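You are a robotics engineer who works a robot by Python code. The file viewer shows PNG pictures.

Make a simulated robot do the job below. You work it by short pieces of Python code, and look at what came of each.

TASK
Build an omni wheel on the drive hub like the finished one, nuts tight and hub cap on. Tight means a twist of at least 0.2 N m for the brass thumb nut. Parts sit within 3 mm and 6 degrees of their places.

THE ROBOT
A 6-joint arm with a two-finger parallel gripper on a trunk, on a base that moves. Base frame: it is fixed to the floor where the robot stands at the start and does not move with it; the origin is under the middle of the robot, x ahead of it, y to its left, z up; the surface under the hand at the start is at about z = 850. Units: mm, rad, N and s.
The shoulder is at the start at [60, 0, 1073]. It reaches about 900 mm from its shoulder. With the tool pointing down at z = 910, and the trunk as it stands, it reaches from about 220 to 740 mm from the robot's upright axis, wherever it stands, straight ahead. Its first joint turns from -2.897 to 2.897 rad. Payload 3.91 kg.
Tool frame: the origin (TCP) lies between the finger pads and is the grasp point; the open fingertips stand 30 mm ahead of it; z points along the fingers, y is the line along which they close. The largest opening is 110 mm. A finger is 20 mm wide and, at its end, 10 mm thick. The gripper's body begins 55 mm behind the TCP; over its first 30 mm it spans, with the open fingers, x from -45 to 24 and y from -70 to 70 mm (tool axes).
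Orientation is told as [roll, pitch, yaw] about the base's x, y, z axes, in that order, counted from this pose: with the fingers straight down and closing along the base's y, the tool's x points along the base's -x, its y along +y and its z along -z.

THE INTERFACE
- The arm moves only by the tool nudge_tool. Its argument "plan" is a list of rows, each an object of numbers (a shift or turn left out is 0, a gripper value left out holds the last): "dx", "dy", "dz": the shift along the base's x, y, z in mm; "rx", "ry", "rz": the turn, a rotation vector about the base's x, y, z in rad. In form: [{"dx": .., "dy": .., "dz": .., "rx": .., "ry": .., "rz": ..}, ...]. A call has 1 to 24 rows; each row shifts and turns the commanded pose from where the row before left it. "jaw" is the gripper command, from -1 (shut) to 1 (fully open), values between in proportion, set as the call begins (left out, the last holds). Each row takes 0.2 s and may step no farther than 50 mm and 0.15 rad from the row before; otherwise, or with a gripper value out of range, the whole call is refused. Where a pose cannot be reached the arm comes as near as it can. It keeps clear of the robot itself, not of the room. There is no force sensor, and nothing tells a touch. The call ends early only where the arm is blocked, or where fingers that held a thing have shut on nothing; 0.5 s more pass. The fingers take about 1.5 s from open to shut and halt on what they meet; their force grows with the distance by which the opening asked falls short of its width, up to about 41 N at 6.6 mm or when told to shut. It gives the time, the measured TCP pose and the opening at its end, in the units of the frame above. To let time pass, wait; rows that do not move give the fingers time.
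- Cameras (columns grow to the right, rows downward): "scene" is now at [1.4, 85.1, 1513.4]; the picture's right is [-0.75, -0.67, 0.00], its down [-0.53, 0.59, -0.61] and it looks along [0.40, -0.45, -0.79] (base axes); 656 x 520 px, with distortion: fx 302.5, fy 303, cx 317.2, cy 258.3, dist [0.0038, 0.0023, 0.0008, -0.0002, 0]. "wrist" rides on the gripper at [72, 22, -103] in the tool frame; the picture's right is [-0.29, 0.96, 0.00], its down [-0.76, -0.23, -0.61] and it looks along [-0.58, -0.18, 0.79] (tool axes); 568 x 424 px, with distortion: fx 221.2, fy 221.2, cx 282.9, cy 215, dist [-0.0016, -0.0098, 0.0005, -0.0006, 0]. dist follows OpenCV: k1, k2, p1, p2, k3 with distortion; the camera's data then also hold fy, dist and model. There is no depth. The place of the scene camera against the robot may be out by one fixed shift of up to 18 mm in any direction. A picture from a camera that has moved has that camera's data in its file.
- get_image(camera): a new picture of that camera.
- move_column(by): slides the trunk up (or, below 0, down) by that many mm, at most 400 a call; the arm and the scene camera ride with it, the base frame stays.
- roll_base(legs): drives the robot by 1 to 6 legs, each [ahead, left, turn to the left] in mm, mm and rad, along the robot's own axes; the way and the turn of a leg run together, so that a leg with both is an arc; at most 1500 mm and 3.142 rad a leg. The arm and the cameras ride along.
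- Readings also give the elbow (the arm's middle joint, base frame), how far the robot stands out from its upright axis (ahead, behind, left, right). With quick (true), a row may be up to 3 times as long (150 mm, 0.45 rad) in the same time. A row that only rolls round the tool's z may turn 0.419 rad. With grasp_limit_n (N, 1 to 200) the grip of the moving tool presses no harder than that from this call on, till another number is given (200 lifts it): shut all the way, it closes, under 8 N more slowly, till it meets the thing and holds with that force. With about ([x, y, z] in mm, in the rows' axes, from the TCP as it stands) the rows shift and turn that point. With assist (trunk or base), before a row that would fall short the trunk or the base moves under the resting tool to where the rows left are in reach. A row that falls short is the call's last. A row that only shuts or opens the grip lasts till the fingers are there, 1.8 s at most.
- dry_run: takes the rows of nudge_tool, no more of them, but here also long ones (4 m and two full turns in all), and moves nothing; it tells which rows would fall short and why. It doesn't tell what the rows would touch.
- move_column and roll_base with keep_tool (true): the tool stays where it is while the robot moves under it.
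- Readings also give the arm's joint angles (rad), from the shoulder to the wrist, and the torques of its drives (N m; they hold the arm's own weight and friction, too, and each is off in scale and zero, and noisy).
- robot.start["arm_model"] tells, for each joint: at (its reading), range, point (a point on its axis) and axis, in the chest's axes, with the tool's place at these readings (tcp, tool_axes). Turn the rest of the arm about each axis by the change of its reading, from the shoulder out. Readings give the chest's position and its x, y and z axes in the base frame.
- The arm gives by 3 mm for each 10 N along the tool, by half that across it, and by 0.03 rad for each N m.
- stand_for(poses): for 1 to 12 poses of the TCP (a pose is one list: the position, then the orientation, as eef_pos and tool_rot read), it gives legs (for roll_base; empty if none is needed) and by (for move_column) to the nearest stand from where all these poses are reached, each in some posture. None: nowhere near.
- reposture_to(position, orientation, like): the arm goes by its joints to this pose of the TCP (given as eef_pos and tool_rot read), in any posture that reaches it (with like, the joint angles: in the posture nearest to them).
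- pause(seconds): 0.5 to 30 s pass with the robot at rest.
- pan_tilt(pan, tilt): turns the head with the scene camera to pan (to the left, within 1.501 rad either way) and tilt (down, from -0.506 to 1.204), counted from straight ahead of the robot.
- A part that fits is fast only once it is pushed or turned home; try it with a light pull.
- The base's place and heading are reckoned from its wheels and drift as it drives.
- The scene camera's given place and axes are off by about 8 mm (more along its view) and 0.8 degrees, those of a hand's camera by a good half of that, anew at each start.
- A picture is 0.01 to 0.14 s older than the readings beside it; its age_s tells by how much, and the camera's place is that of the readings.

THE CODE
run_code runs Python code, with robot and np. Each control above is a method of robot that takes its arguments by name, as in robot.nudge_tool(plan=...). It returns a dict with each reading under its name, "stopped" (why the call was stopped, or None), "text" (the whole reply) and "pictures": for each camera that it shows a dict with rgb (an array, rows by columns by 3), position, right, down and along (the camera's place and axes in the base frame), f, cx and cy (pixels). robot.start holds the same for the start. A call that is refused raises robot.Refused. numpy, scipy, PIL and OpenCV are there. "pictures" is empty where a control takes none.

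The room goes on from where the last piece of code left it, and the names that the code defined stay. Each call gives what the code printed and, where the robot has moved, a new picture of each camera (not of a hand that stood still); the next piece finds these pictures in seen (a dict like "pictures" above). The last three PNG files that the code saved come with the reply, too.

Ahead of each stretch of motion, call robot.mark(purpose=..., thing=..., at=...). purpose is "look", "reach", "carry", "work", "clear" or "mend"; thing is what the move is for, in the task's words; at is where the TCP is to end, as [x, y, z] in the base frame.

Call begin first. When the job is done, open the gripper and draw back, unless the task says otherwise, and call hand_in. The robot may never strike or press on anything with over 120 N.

Request:
begin()

```text
The code runs in /workdir/runs/start0.
time: 0.0
eef_pos: [357.2, 23.7, 1265.0]
tool_rot: [0.0, -0.001, 0.0]
grip_width: 110.0
joint angles: [-0.075, -0.021, 0.0, 1.401, 0.0, 1.761, 0.075]
joint torques: [0.24, -7.65, 0.3, -10.33, 0.05, 0.0, -0.07]
elbow: [22.5, -1.7, 1434.7]
trunk travel left (down, up): [-513.0, 77.0]
robot x, y, heading: [-0.1, 0.6, -0.002]
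stands out: [402.0, 296.0, 296.0, 296.0]
chest position: [0.3, 1.2, 1072.6]
chest axes: [[1.0, 0.0, -0.0001], [0.0, 1.0, -0.0005], [0.0001, 0.0005, 1.0]]
head pan, tilt: [-0.841, 0.918]
at 0 s; pictures: scene, wrist
```

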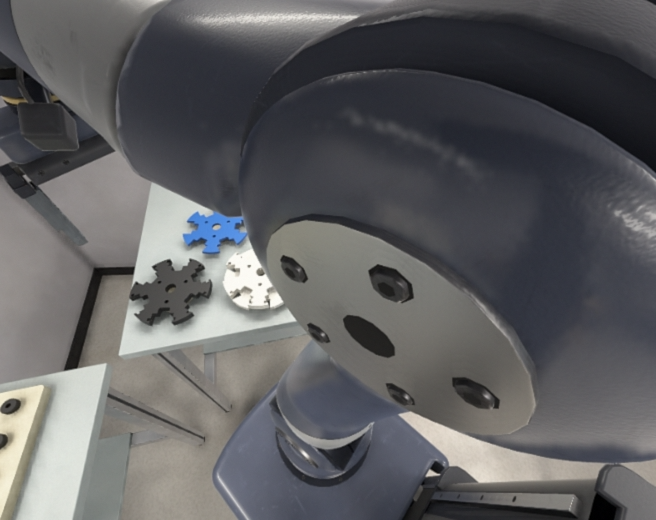

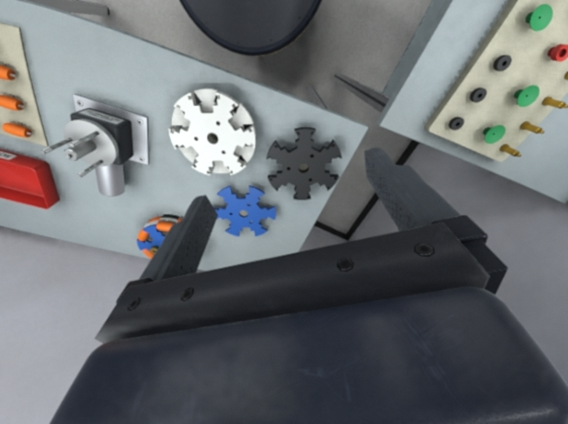

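```python
import pprint
s=robot.start
for k,v in s.items():
    if k=='pictures':
        for c,p in v.items():
            print(c,{a:(b if a!='rgb' else b.shape) for a,b in p.items()})
    else: print(k, pprint.pformat(v))
print(dir(robot))
```

```text
stopped None
text ('time: 0.0\n'
 'eef_pos: [357.2, 23.7, 1265.0]\n'
 'tool_rot: [0.0, -0.001, 0.0]\n'
 'grip_width: 110.0\n'
 'joint angles: [-0.075, -0.021, 0.0, 1.401, 0.0, 1.761, 0.075]\n'
 'joint torques: [0.24, -7.65, 0.3, -10.33, 0.05, 0.0, -0.07]\n'
 'elbow: [22.5, -1.7, 1434.7]\n'
 'trunk travel left (down, up): [-513.0, 77.0]\n'
 'robot x, y, heading: [-0.1, 0.6, -0.002]\n'
 'stands out: [402.0, 296.0, 296.0, 296.0]\n'
 'chest position: [0.3, 1.2, 1072.6]\n'
 'chest axes: [[1.0, 0.0, -0.0001], [0.0, 1.0, -0.0005], [0.0001, 0.0005, '
 '1.0]]\n'
 'head pan, tilt: [-0.841, 0.918]')
time 0.0
eef_pos [357.2, 23.7, 1265.0]
tool_rot [0.0, -0.001, 0.0]
grip_width 110.0
joint angles [-0.075, -0.021, 0.0, 1.401, 0.0, 1.761, 0.075]
joint torques [0.24, -7.65, 0.3, -10.33, 0.05, 0.0, -0.07]
elbow [22.5, -1.7, 1434.7]
trunk travel left (down, up) [-513.0, 77.0]
robot x, y, heading [-0.1, 0.6, -0.002]
stands out [402.0, 296.0, 296.0, 296.0]
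chest position [0.3, 1.2, 1072.6]
chest axes [[1.0, 0.0, -0.0001], [0.0, 1.0, -0.0005], [0.0001, 0.0005, 1.0]]
head pan, tilt [-0.841, 0.918]
scene {'position': array([1.4000e+00, 8.5100e+01, 1.5134e+03]), 'right': array([-7.453e-01, -6.668e-01,  4.000e-04]), 'down': array([-0.5299,  0.592 , -0.6072]), 'along': array([ 0.4046, -0.4528, -0.7945]), 'f': 302.5, 'cx': 317.2, 'cy': 258.3, 'fy': 303.0, 'dist': array([ 0.0038,  0.0023,  0.0008, -0.0002,  0.    ]), 'model': 'radial', 'age_s': 0.026, 'rgb': (520, 656, 3)}
wrist {'position': array([ 285.2,   45.1, 1368.6]), 'right': array([2.901e-01, 9.570e-01, 2.000e-04]), 'down': array([ 0.7595, -0.2303,  0.6083]), 'along': array([ 0.5823, -0.1763, -0.7937]), 'f': 221.2, 'cx': 282.9, 'cy': 215.0, 'fy': 221.2, 'dist': array([-0.0016, -0.0098,  0.0005, -0.0006,  0.    ]), 'model': 'radial', 'age_s': 0.04, 'rgb': (424, 568, 3)}
arm_model {'at': [-0.0747, -0.02094, 0.0, 1.40237, 0.0, 1.76016, 0.0747],
 'axis': [[0.0001, 0.0005, -1.0],
          [-0.0747, 0.9972, 0.0005],
          [0.0, 0.0, 0.0],
          [-0.0747, 0.9972, 0.0005],
          [0.9794, 0.0732, 0.1884],
          [-0.0747, 0.9972, 0.0004],
          [0.0001, 0.0004, -1.0]],
 'point': [[59.9, -0.4, -165.5],
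           [59.9, -0.5, 0.2],
           [57.6, -0.7, 109.3],
           [22.3, -3.5, 363.5],
           [133.3, 4.8, 354.2],
           [357.0, 21.6, 397.3],
           [357.0, 21.6, 327.3]],
 'range': [[-2.86234, 2.86234],
           [-1.46608, 2.05949],
           [0.0, 0.0],
           [0.03491, 2.6529],
           [-2.86234, 2.86234],
           [-2.00713, 2.00713],
           [-3.00197, 3.00197]],
 'slides': [False, False, False, False, False, False, False],
 'tcp': [357.0, 21.7, 192.3],
 'tool_axes': [[-1.0, 0.0, -0.0001],
               [0.0, 1.0, 0.0004],
               [0.0001, 0.0004, -1.0]]}
['Refused', '__class__', '__delattr__', '__dict__', '__dir__', '__doc__', '__eq__', '__firstlineno__', '__format__', '__ge__', '__getattr__', '__getattribute__', '__getstate__', '__gt__', '__hash__', '__init__', '__init_subclass__', '__le__', '__lt__', '__module__', '__ne__', '__new__', '__reduce__', '__reduce_ex__', '__repr__', '__setattr__', '__sizeof__', '__static_attributes__', '__str__', '__subclasshook__', '__weakref__', '_answer', '_n', 'start']
at 0 s; pictures: none, as the robot has not moved
```

```python
from PIL import Image
import cv2
def save(p,name,box=None,sc=2):
    im=p['rgb'] if isinstance(p,dict) else p
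    im=Image.fromarray(np.asarray(im).astype(np.uint8))
    if box: im=im.crop(box)
    im=im.resize((int(im.width*sc),int(im.height*sc)),Image.BICUBIC)
    im.save(name)
W0=s['pictures']['wrist'];S0=s['pictures']['scene']
save(W0,'w0.png',(0,0,568,300),3)
robot.mark(purpose='look',thing='parts on the tables',at=[357,24,1265])
r=robot.pan_tilt(pan=0.15,tilt=0.85)
print(r['text'])
```

```text
time: 1.7
eef_pos: [357.2, 23.8, 1265.0]
tool_rot: [0.0, -0.001, 0.0]
grip_width: 110.0
joint angles: [-0.075, -0.021, 0.0, 1.403, 0.0, 1.761, 0.075]
joint torques: [0.05, -7.56, 0.14, -10.55, 0.02, -0.03, -0.07]
elbow: [22.5, -1.7, 1434.7]
trunk travel left (down, up): [-513.0, 77.0]
robot x, y, heading: [-0.1, 0.6, -0.002]
stands out: [402.0, 296.0, 296.0, 296.0]
chest position: [0.3, 1.2, 1072.6]
chest axes: [[1.0, 0.0, -0.0001], [0.0, 1.0, -0.0005], [0.0001, 0.0005, 1.0]]
head pan, tilt: [0.15, 0.85]
at 2 s; pictures: scene, wrist, w0.png
```

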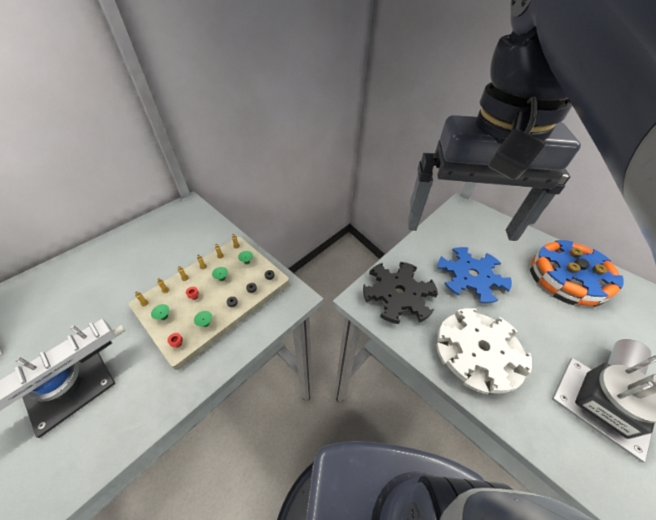

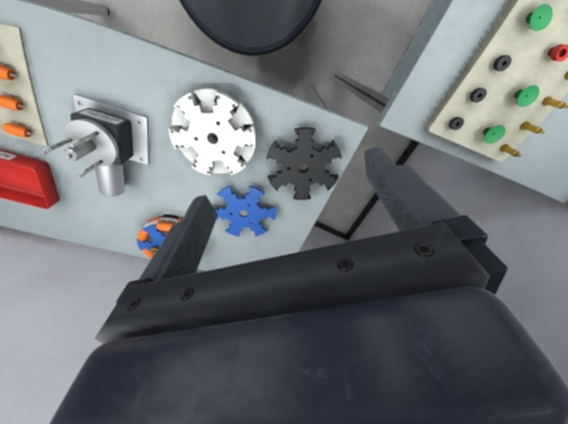

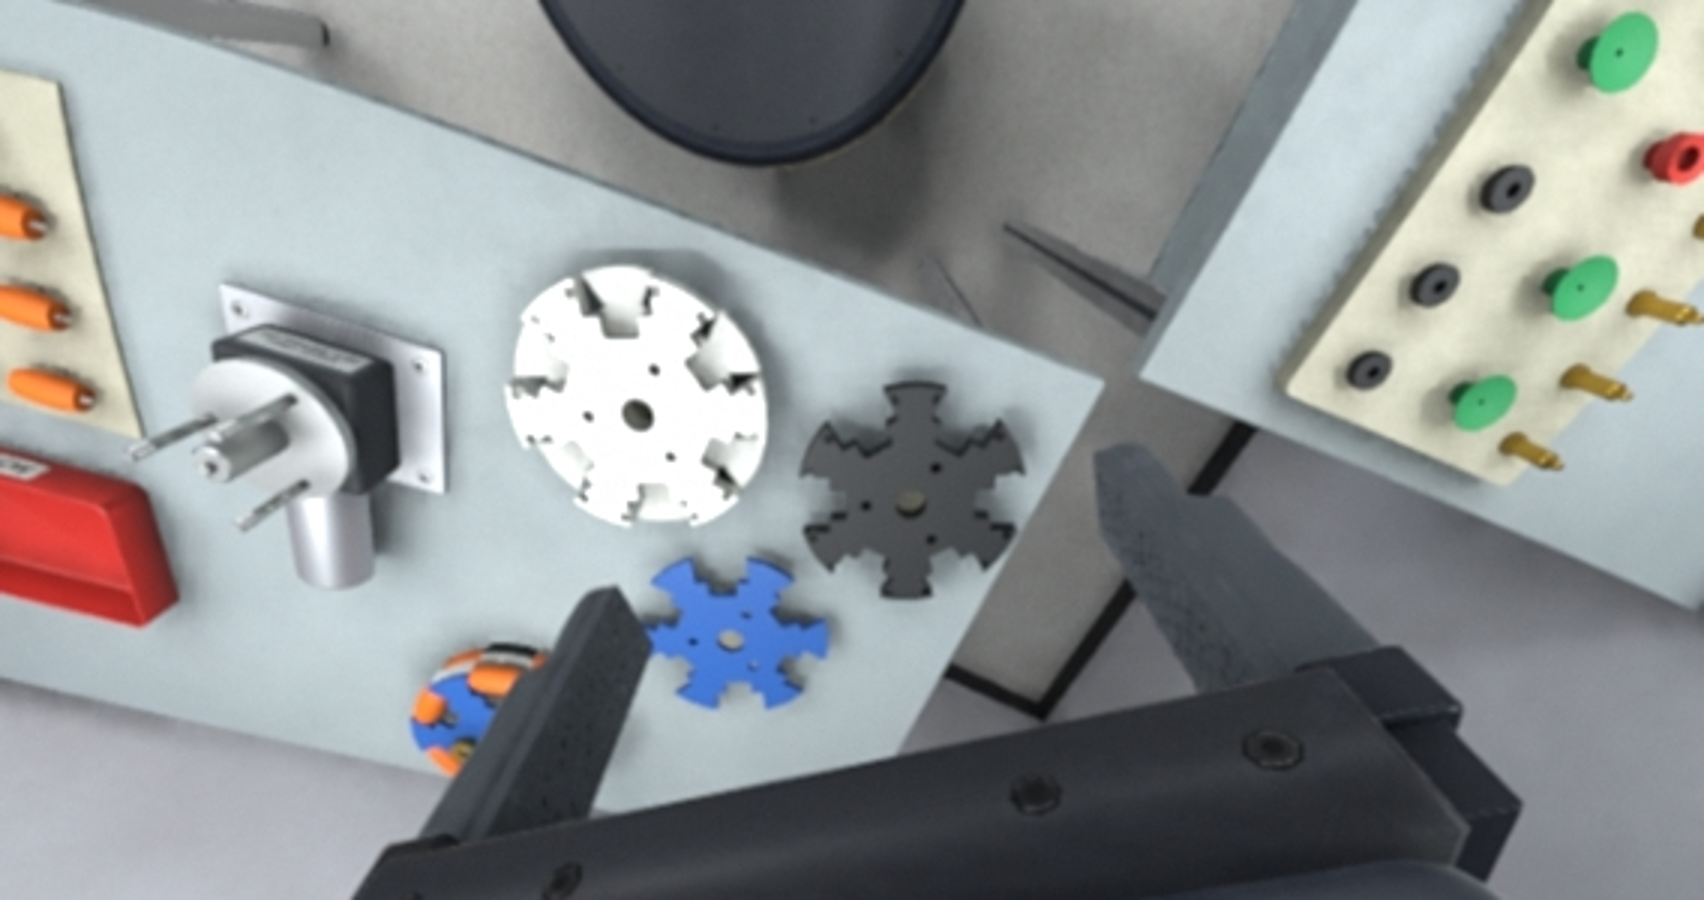

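```python
S1=seen['scene'];W1=seen['wrist']
save(S1,'a.png',(340,200,656,480),5)
r=robot.pan_tilt(pan=0.85,tilt=0.9)
S2=robot.get_image(camera='scene')['pictures']['scene']
save(S2,'b.png',None,2.5)
```

```text
at 3 s; pictures: scene, wrist, a.png, b.png
```

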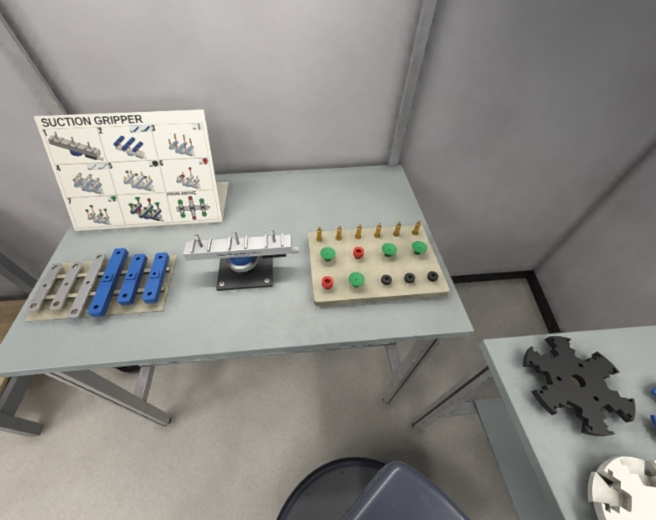

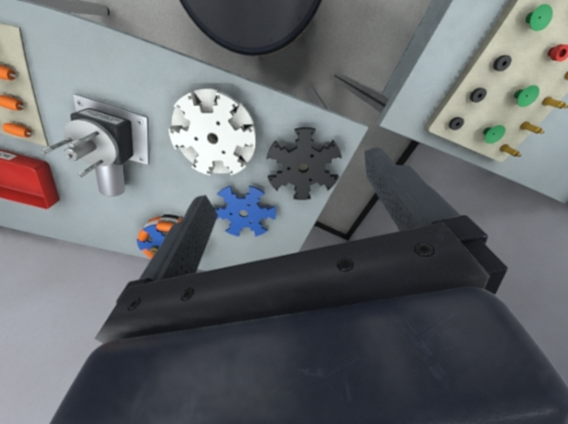

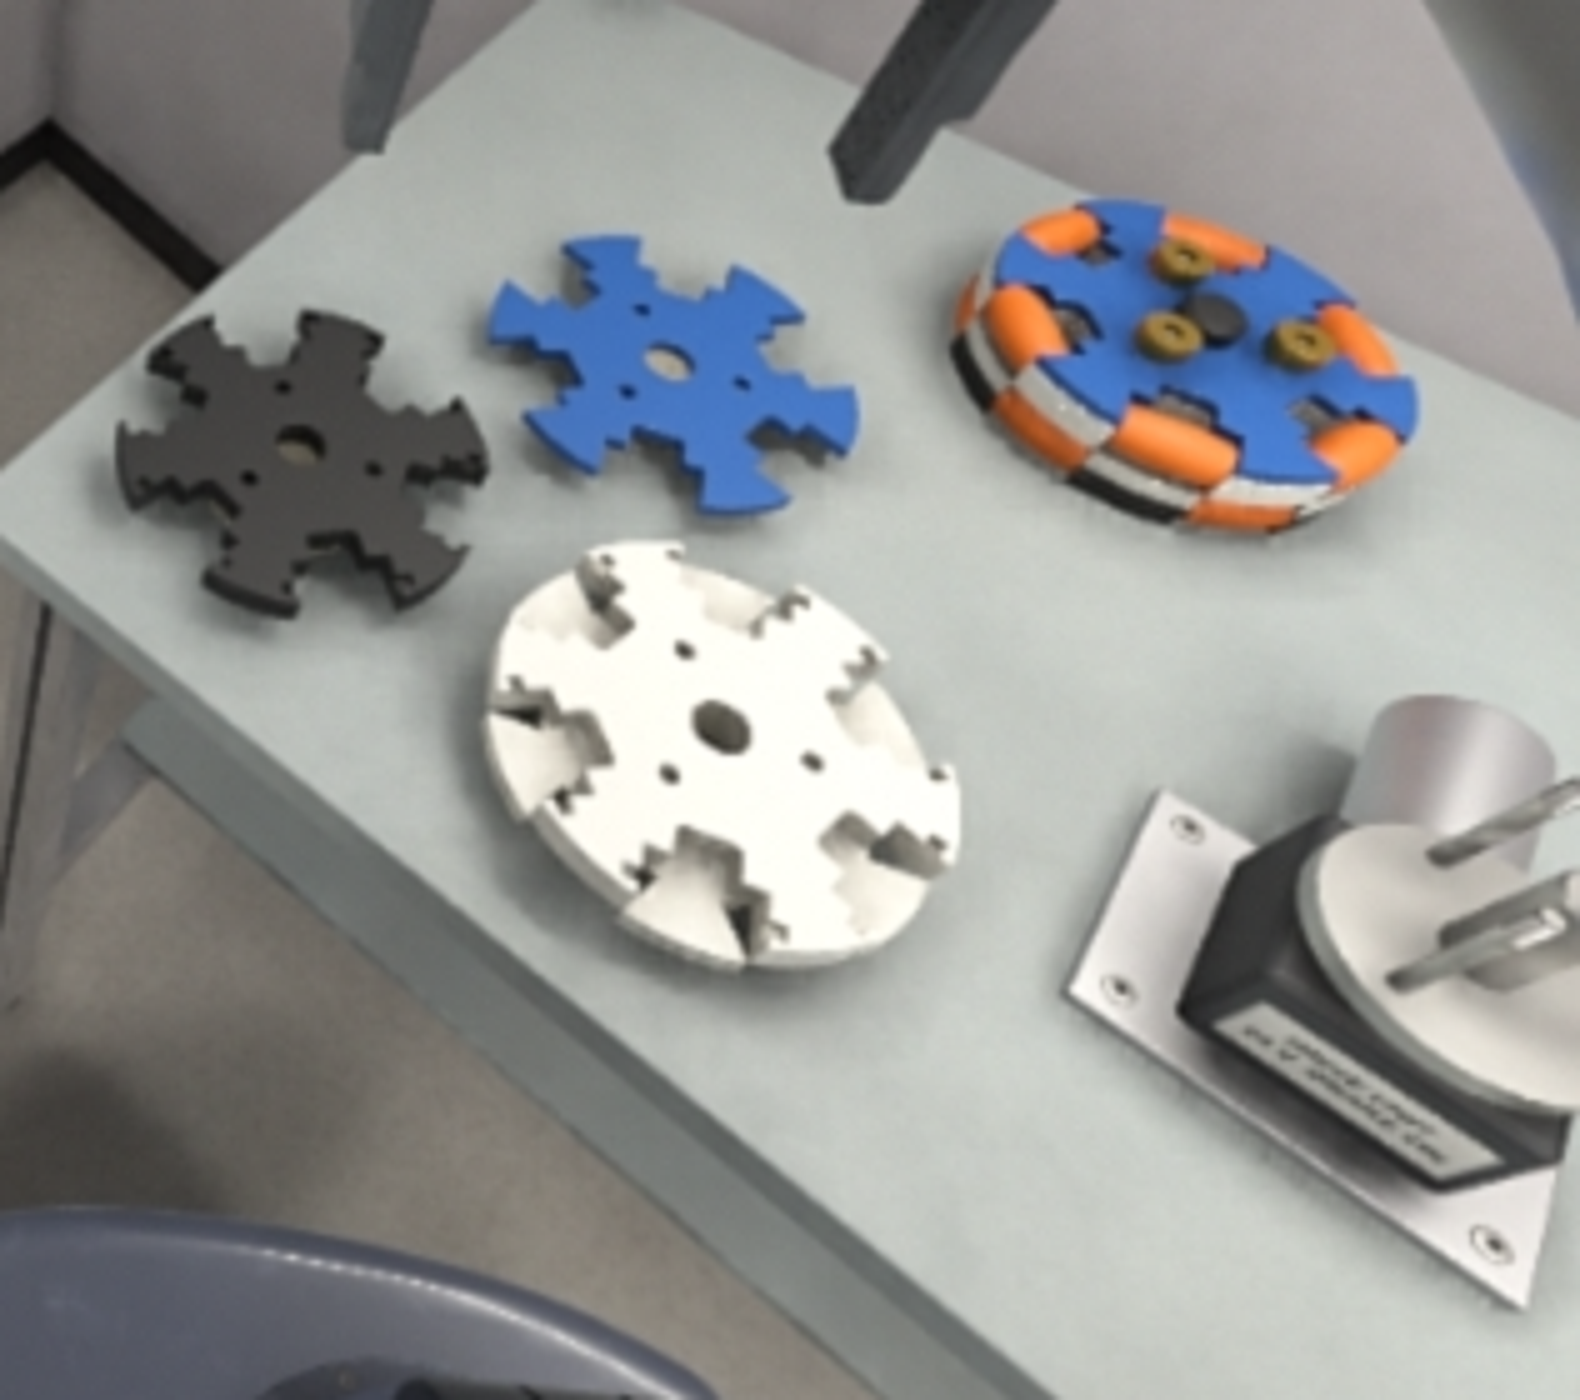

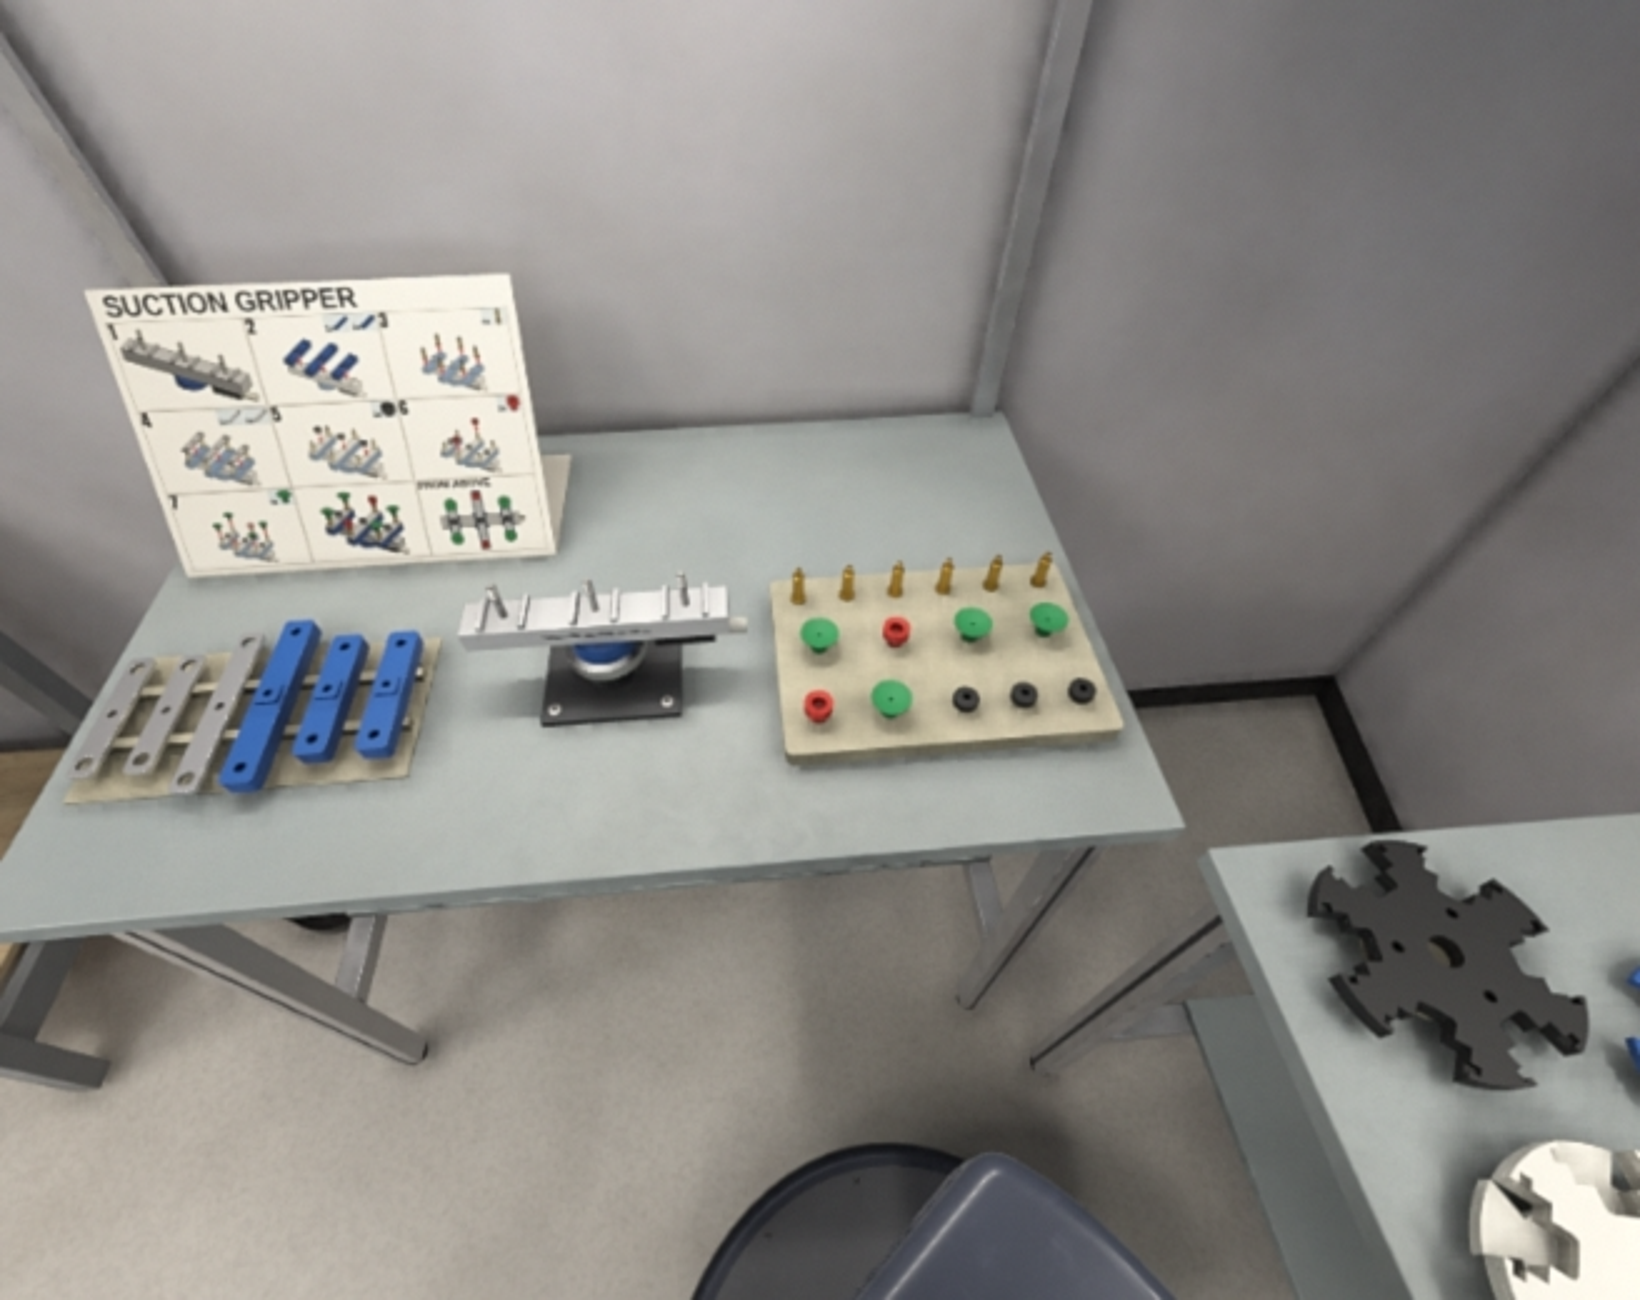

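```python
np.set_printoptions(precision=3,suppress=True,linewidth=150)
def Kof(p): return np.array([[p['f'],0,p['cx']],[0,p.get('fy',p['f']),p['cy']],[0,0,1.]])
def Rof(p):
    R=np.array([p['right'],p['down'],p['along']],float)
    u,_,vt=np.linalg.svd(R); return u@vt
def ray(p,uv):
    x=cv2.undistortPoints(np.array(uv,float).reshape(-1,1,2),Kof(p),np.array(p['dist'],float)).reshape(-1,2)
    d=np.c_[x,np.ones(len(x))]@Rof(p)
    d/=np.linalg.norm(d,axis=1)[:,None]
    return d if np.ndim(uv)>1 else d[0]
def onz(p,uv,z):
    d=ray(p,uv);o=np.array(p['position'],float)
    t=(z-o[2])/d[...,2]
    return o+d*np.asarray(t)[...,None]
def proj(p,X):
    X=np.array(X,float);one=X.ndim==1
    Xc=(X.reshape(-1,3)-np.array(p['position']))@Rof(p).T
    uv,_=cv2.projectPoints(Xc,np.zeros(3),np.zeros(3),Kof(p),np.array(p['dist'],float))
    uv=uv.reshape(-1,2)
    return uv[0] if one else uv
def tri(obs):
    A=np.zeros((3,3));b=np.zeros(3)
    for p,uv in obs:
        d=ray(p,uv);M=np.eye(3)-np.outer(d,d);A+=M;b+=M@np.array(p['position'])
    X=np.linalg.solve(A,b)
    return X,[np.round(proj(p,X)-uv,1) for p,uv in obs]
print('black',tri([(S1,(340+300/5,200+443/5)),(W0,(910/3,502/3))]))
print('blue',tri([(S1,(340+668/5,200+361/5)),(W0,(731/3,639/3))]))
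print('white',tri([(S1,(340+720/5,200+727/5)),(W0,(637/3,413/3))]))
print('corner',tri([(S1,(333,302)),(W0,(1104/3,382/3))]))
for uv in [(333,302),(580,497),(457,194),(655,282)]: print(uv,onz(S1,uv,850))
for uv in [(368,127),(0,-8),(20,1),(0,227),(300,250),(72,153),(0,180),(30,130),(0,24)]: print(uv,onz(W0,uv,850))
for uv in [(473,331),(0,374),(402,165)]: print(uv,onz(S2,uv,850))
r=robot.pan_tilt(pan=-1.45,tilt=0.8)
S3=robot.get_image(camera='scene')['pictures']['scene']
```

```text
black (array([518.873,  24.852, 882.948]), [array([-0.1, -0.1]), array([-0.1, -0. ])])
blue (array([ 596.079, -163.782,  892.356]), [array([-1.7, -0.5]), array([-1.5, -0. ])])
white (array([ 393.687, -155.193,  876.382]), [array([-2. , -0.5]), array([-1.9,  0.1])])
corner (array([489.837, 193.234, 826.857]), [array([-0.2, -0.3]), array([-0.3, -0.2])])
(333, 302) [473.964 191.809 850.   ]
(580, 497) [ 143.126 -276.949  850.   ]
(457, 194) [ 999.841 -199.342  850.   ]
(655, 282) [ 671.926 -673.399  850.   ]
(368, 127) [480.966 187.615 850.   ]
(0, -8) [  39.729 -406.227  850.   ]
(20, 1) [  71.726 -377.024  850.   ]
(0, 227) [ 449.963 -944.396  850.   ]
(300, 250) [824.194 -58.075 850.   ]
(72, 153) [ 332.039 -508.982  850.   ]
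(0, 180) [ 328.371 -768.21   850.   ]
(30, 130) [ 256.572 -559.729  850.   ]
(0, 24) [  81.695 -444.458  850.   ]
(473, 331) [481.094 211.812 850.   ]
(0, 374) [-366.152  830.935  850.   ]
(402, 165) [877.386 739.626 850.   ]
at 6 s; pictures: scene, wrist
```

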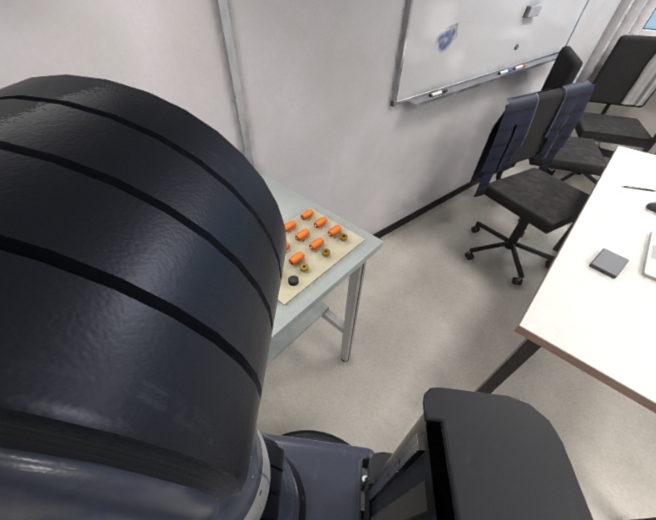

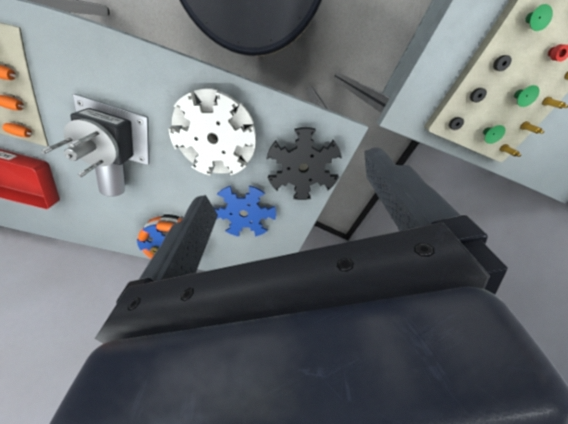

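```python
save(S3,'a.png',(250,170,400,320),8)
th=np.arctan2(-0.578,0.816)
def uv_(X): return np.array([X[0]*np.cos(th)+X[1]*np.sin(th),-X[0]*np.sin(th)+X[1]*np.cos(th)])
for n,uv,z in [('corner',(382,243),850),('edge',(275,335),850),('bc',(364,239),855),('bn',(285,304),855),('cap',(293,280),870),('n1',(304,267),870),('n2',(325,252),870),('n3',(343,237),870),('r',(334,230),875),('r',(320,222),875),('r',(307,214),875),('r',(316,244),875),('r',(297,258),875),('r',(290,226),875),('side',(265,178),850)]:
    X=onz(S3,uv,z);print(n,X,uv_(X))
for n,uv,z in [('r',(8,73),875),('r',(10,102),875),('r',(16,130),875),('bc',(19,27),855),('bc',(47,146),855),('hubplate',(73,95),855),('hubplate',(148,117),855),('hubplate',(148,164),855),('corner',(368,127),850),('edge',(20,1),850)]:
    X=onz(W0,uv,z);print(n,X,uv_(X))
for n,uv,z in [('fin',(583,264),905),('hp',(340+1160/5,200+790/5),855),('hp',(340+1065/5,200+990/5),855),('hp',(340+1523/5,200+1305/5),855)]:
    X=onz(S1,uv,z);print(n,X,uv_(X))
```

```text
corner [-170.653 -696.017  850.   ] [ 263.052 -666.608]
edge [ 104.281 -322.491  850.   ] [ 271.501 -202.884]
bc [-111.297 -702.848  855.   ] [ 315.437 -637.873]
bn [  96.761 -414.632  855.   ] [ 318.623 -282.42 ]
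cap [  87.154 -488.045  870.   ] [ 353.218 -347.88 ]
n1 [  63.819 -541.15   870.   ] [ 364.872 -404.704]
n2 [   8.928 -611.199  870.   ] [ 360.57  -493.593]
n3 [ -41.993 -687.368  870.   ] [ 363.043 -585.181]
r [ -10.367 -712.774  875.   ] [ 403.536 -587.634]
r [  40.353 -748.69   875.   ] [ 465.685 -587.625]
r [  90.645 -787.195  875.   ] [ 528.981 -589.976]
r [  40.323 -638.39   875.   ] [ 401.905 -497.634]
r [  89.409 -570.383  875.   ] [ 402.651 -413.766]
r [ 137.768 -715.455  875.   ] [ 525.967 -504.197]
side [  306.955 -1042.268   850.   ] [ 852.932 -673.091]
r [ 158.534 -474.722  875.   ] [ 403.765 -295.749]
r [ 199.596 -520.352  875.   ] [ 463.647 -309.25 ]
r [ 247.14  -562.365  875.   ] [ 526.729 -316.053]
bc [ 104.046 -406.181  855.   ] [ 319.684 -271.314]
bc [ 298.856 -548.228  855.   ] [ 560.759 -274.624]
hubplate [ 232.157 -396.596  855.   ] [ 418.685 -189.442]
hubplate [ 317.407 -273.018  855.   ] [416.821 -39.322]
hubplate [ 411.31  -343.805  855.   ] [534.364 -42.809]
corner [480.966 187.615 850.   ] [284.035 431.105]
edge [  71.726 -377.024  850.   ] [ 276.457 -266.202]
fin [ 656.266 -452.426  905.   ] [797.04   10.142]
hp [ 403.822 -360.192  855.   ] [537.726 -60.51 ]
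hp [ 306.113 -286.89   855.   ] [415.623 -57.171]
hp [ 216.484 -411.398  855.   ] [ 414.451 -210.579]
at 6 s; pictures: a.png
```

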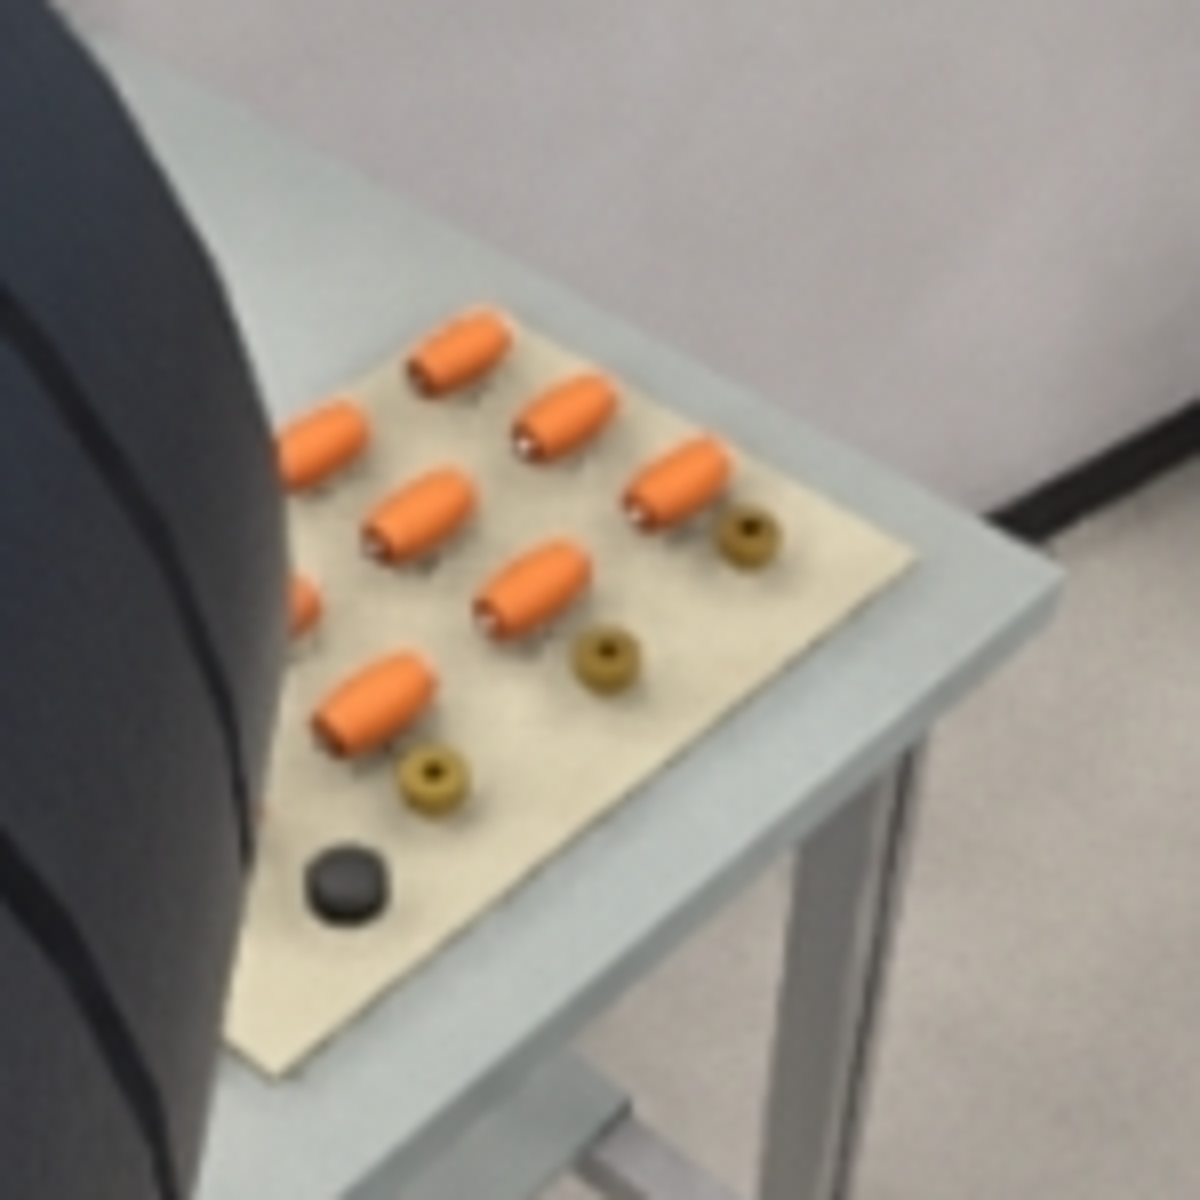

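```python
def ortho(p,c,z,half=110,res=0.25,ang=0,grid=10):
    # top view: image up = direction ang (base x by default), image left = +90deg
    n=int(2*half/res)
    a=(half-(np.arange(n)+.5)*res)
    U,V=np.meshgrid(a,a,indexing='ij')
    X=np.stack([c[0]+U*np.cos(ang)-V*np.sin(ang),c[1]+U*np.sin(ang)+V*np.cos(ang),np.full_like(U,z)],-1).reshape(-1,3)
    uv=fproj(p,X).reshape(n,n,2).astype(np.float32)
    im=cv2.remap(np.asarray(p['rgb']).astype(np.uint8),uv[...,0],uv[...,1],cv2.INTER_CUBIC)
    if grid:
        for g in np.arange(-(half//grid)*grid,half+1,grid):
            k=int((half-g)/res)
            L=14 if g%(5*grid)==0 else 7
            cv2.line(im,(k,0),(k,L),(255,0,0),1);cv2.line(im,(0,k),(L,k),(255,0,0),1)
        cv2.drawMarker(im,(n//2,n//2),(255,0,0),cv2.MARKER_CROSS,12,1)
    return im
def fproj(p,X):
    Xc=(np.asarray(X,float)-np.array(p['position']))@Rof(p).T
    x=Xc[...,0]/Xc[...,2];y=Xc[...,1]/Xc[...,2]
    k1,k2,p1,p2,k3=p['dist'];r2=x*x+y*y;f=1+k1*r2+k2*r2*r2+k3*r2**3
    xd=x*f+2*p1*x*y+p2*(r2+2*x*x);yd=y*f+p1*(r2+2*y*y)+2*p2*x*y
    return np.stack([p['f']*xd+p['cx'],p.get('fy',p['f'])*yd+p['cy']],-1)
ims=[]
for c,z in [((519,25),883),((394,-155),885),((596,-164),880)]:
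    ims.append(np.vstack([ortho(S1,c,z,110,0.4,th),ortho(W0,c,z,110,0.4,th)]))
save(np.hstack(ims),'a.png',None,1)
save(ortho(S1,(656,-452),900,130,0.25,th),'b.png',None,1)
print(tri([(S1,(365,345)),(S2,(1187/2.5,1003/2.5))]))
print(uv_(onz(S1,(340,400),0)),uv_(onz(S3,(345,360),0)))
```

```text
(array([633.821,  49.437, 300.761]), [array([0.3, 0.9]), array([ 0.2, -1. ])])
[327.579 387.095] [ 316.207 -628.375]
at 6 s; pictures: a.png, b.png
```

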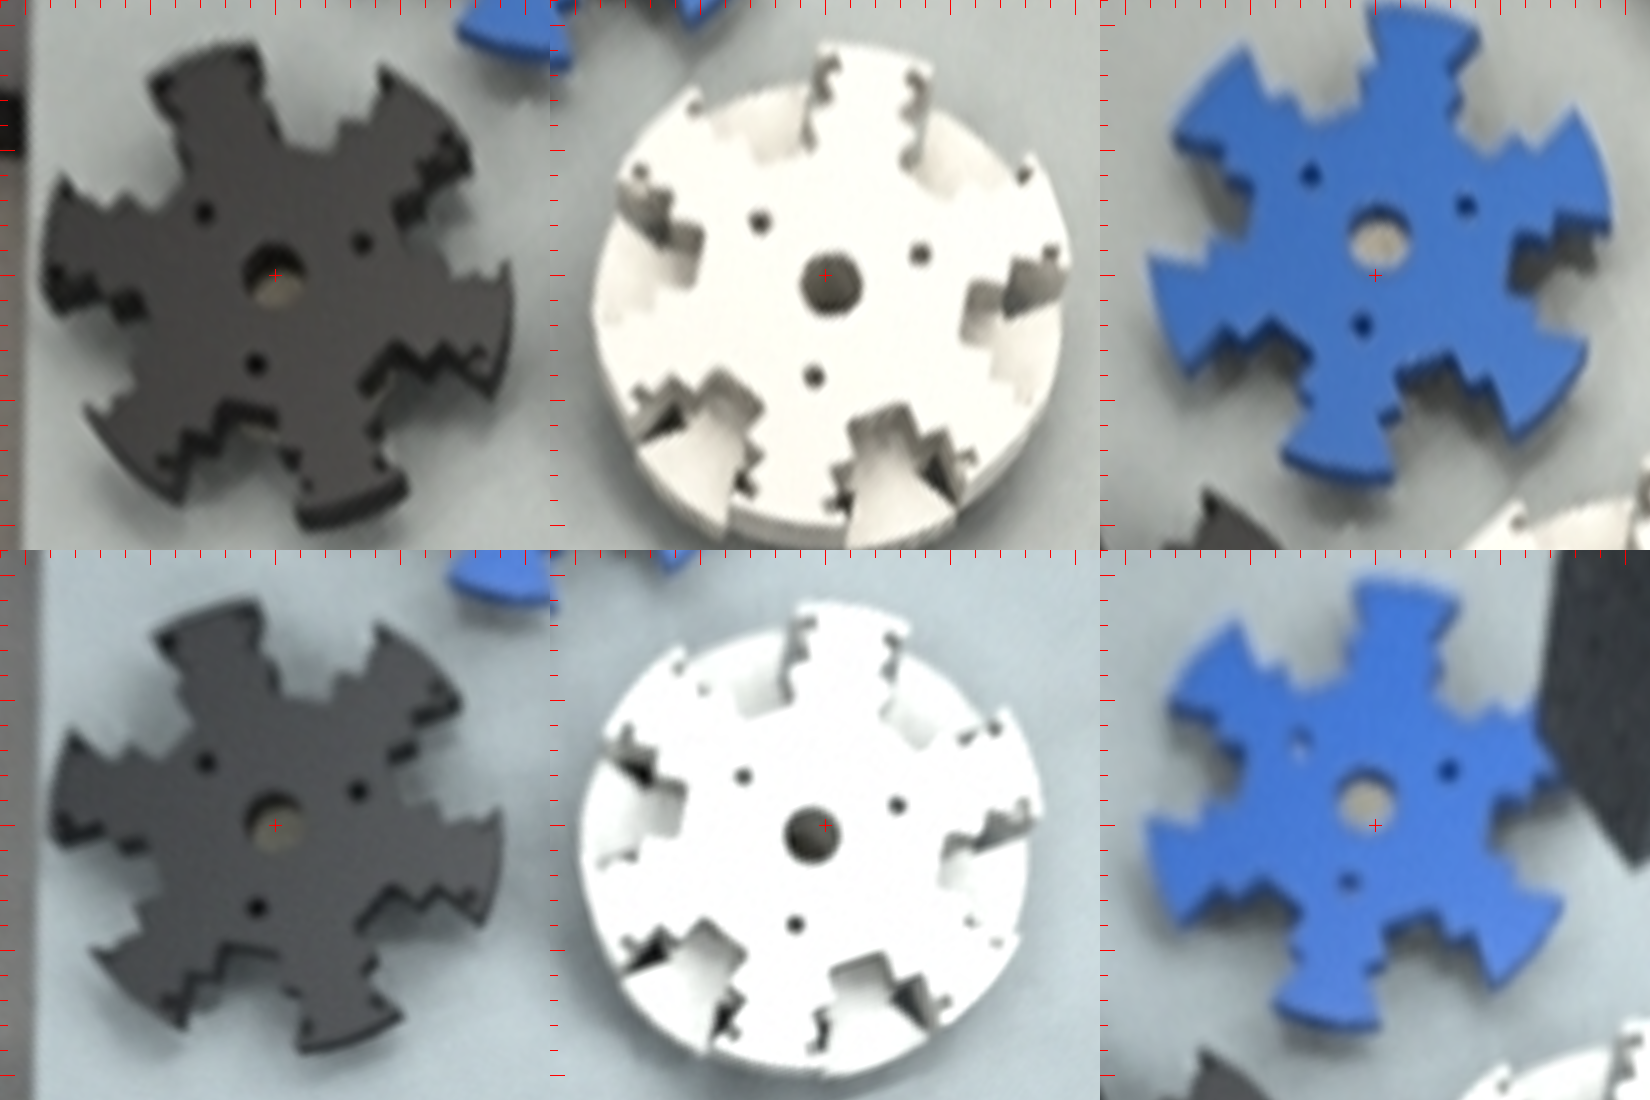

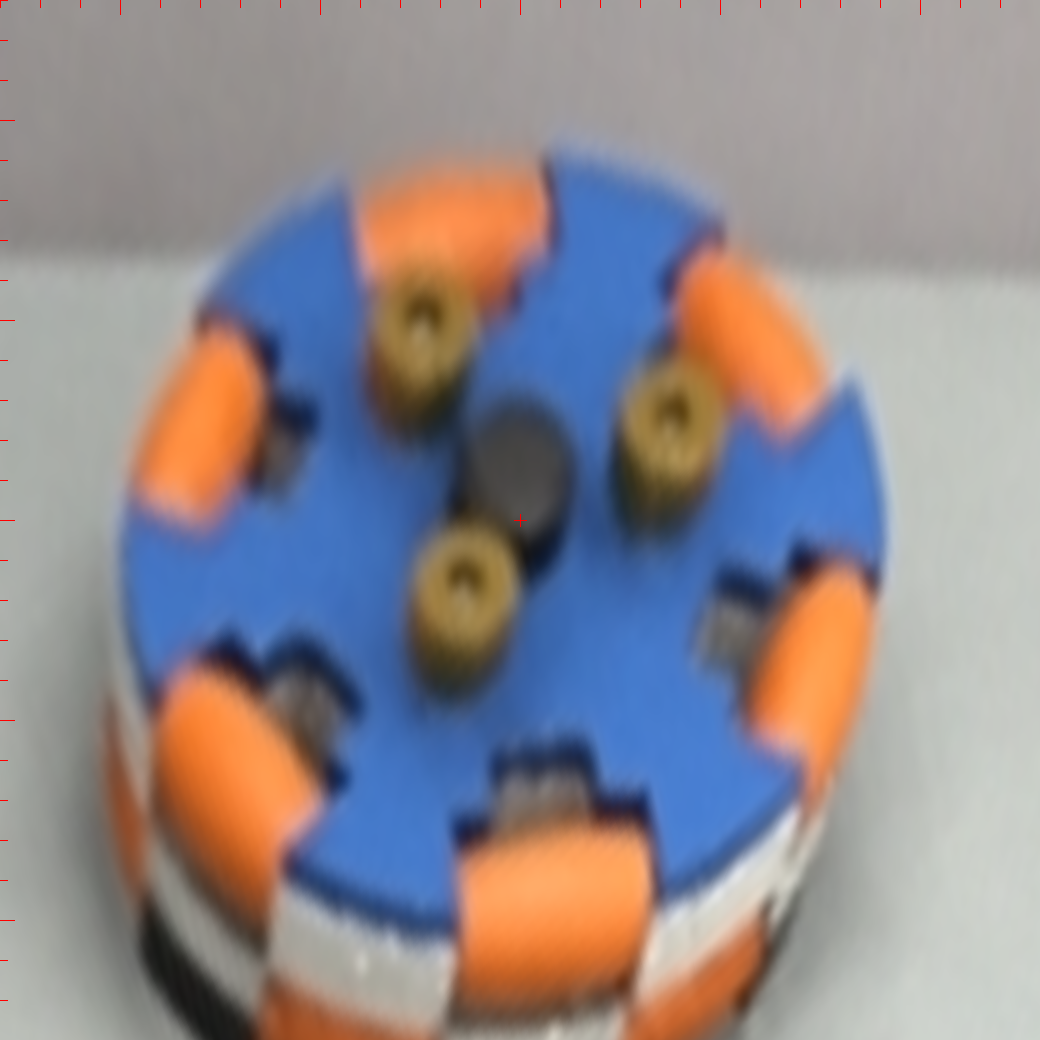

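```python
def xy_(u,v): return np.array([u*np.cos(th)-v*np.sin(th),u*np.sin(th)+v*np.cos(th)])
D=xy_(0,-155);t=th+0.002
c,s_=np.cos(-t/2),np.sin(-t/2)
al=np.array([c*D[0]-s_*D[1],s_*D[0]+c*D[1]])/np.sinc(t/2/np.pi)
print(al)
robot.mark(purpose='reach',thing='drive hub and wheel parts',at=[*xy_(357,-131),1265])
r=robot.roll_base(legs=[[float(al[0]),float(al[1]),float(t)]])
print(r['text'])
r=robot.pan_tilt(pan=0.25,tilt=0.95)
print(r['text'])
```

```text
[ -47.908 -149.999]
time: 7.8
eef_pos: [215.7, -315.0, 1265.5]
tool_rot: [0.001, -0.001, -0.6]
grip_width: 110.0
joint angles: [-0.075, -0.021, 0.0, 1.403, 0.0, 1.759, 0.075]
joint torques: [-0.28, -7.18, 0.08, -10.41, -0.08, 0.05, -0.02]
elbow: [-74.8, -146.8, 1435.8]
trunk travel left (down, up): [-513.0, 77.0]
robot x, y, heading: [-91.5, -132.2, -0.606]
stands out: [402.0, 296.0, 296.0, 296.0]
chest position: [-90.8, -131.3, 1072.6]
chest axes: [[0.825, -0.5651, -0.0001], [0.5651, 0.825, -0.0006], [0.0004, 0.0004, 1.0]]
head pan, tilt: [-1.45, 0.798]
time: 9.9
eef_pos: [215.8, -314.9, 1265.5]
tool_rot: [0.0, -0.001, -0.6]
grip_width: 110.0
joint angles: [-0.075, -0.021, 0.0, 1.403, 0.0, 1.759, 0.075]
joint torques: [0.24, -7.47, 0.24, -10.41, 0.02, 0.03, -0.07]
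elbow: [-74.8, -146.8, 1435.8]
trunk travel left (down, up): [-513.0, 77.0]
robot x, y, heading: [-91.5, -132.1, -0.606]
stands out: [402.0, 296.0, 296.0, 296.0]
chest position: [-90.9, -131.4, 1072.6]
chest axes: [[0.8254, -0.5646, -0.0001], [0.5646, 0.8254, -0.0005], [0.0004, 0.0003, 1.0]]
head pan, tilt: [0.248, 0.948]
at 10 s; pictures: scene, wrist
```

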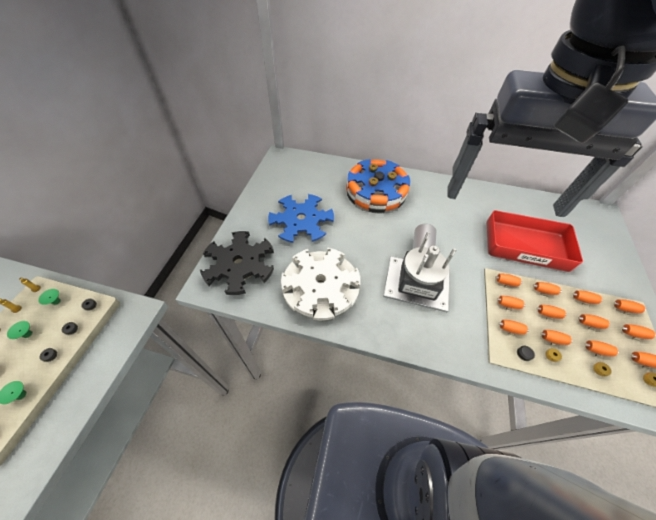

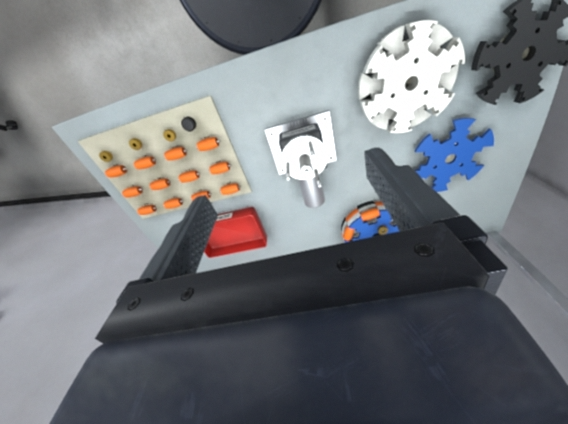

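```python
def grab(cam,n=6):
    rs=[robot.get_image(camera=cam) for _ in range(n)]
    p=dict(rs[-1]['pictures'][cam])
    p['rgb']=np.mean([np.asarray(r['pictures'][cam]['rgb'],float) for r in rs],0)
    p['rd']={k:v for k,v in rs[-1].items() if k!='pictures'}
    return p
S4=grab('scene');W4=grab('wrist')
print(S4['rd']); print({k:v for k,v in W4.items() if k not in('rgb','rd')})
save(S4,'a.png',(330,145,480,320),8)
save(S4,'b.png',(470,200,656,410),7)
save(W4,'c.png',(60,80,360,260),5)
```

```text
{'stopped': None, 'text': 'taken', 'taken': ''}
{'position': array([ 168.6, -256.7, 1367.1]), 'right': array([ 0.78 ,  0.626, -0.   ]), 'down': array([ 0.497, -0.619,  0.609]), 'along': array([ 0.381, -0.475, -0.794]), 'f': 221.2, 'cx': 282.9, 'cy': 215.0, 'fy': 221.2, 'dist': array([-0.002, -0.01 ,  0.001, -0.001,  0.   ]), 'model': 'radial', 'age_s': 0.032}
at 10 s; pictures: a.png, b.png, c.png
```

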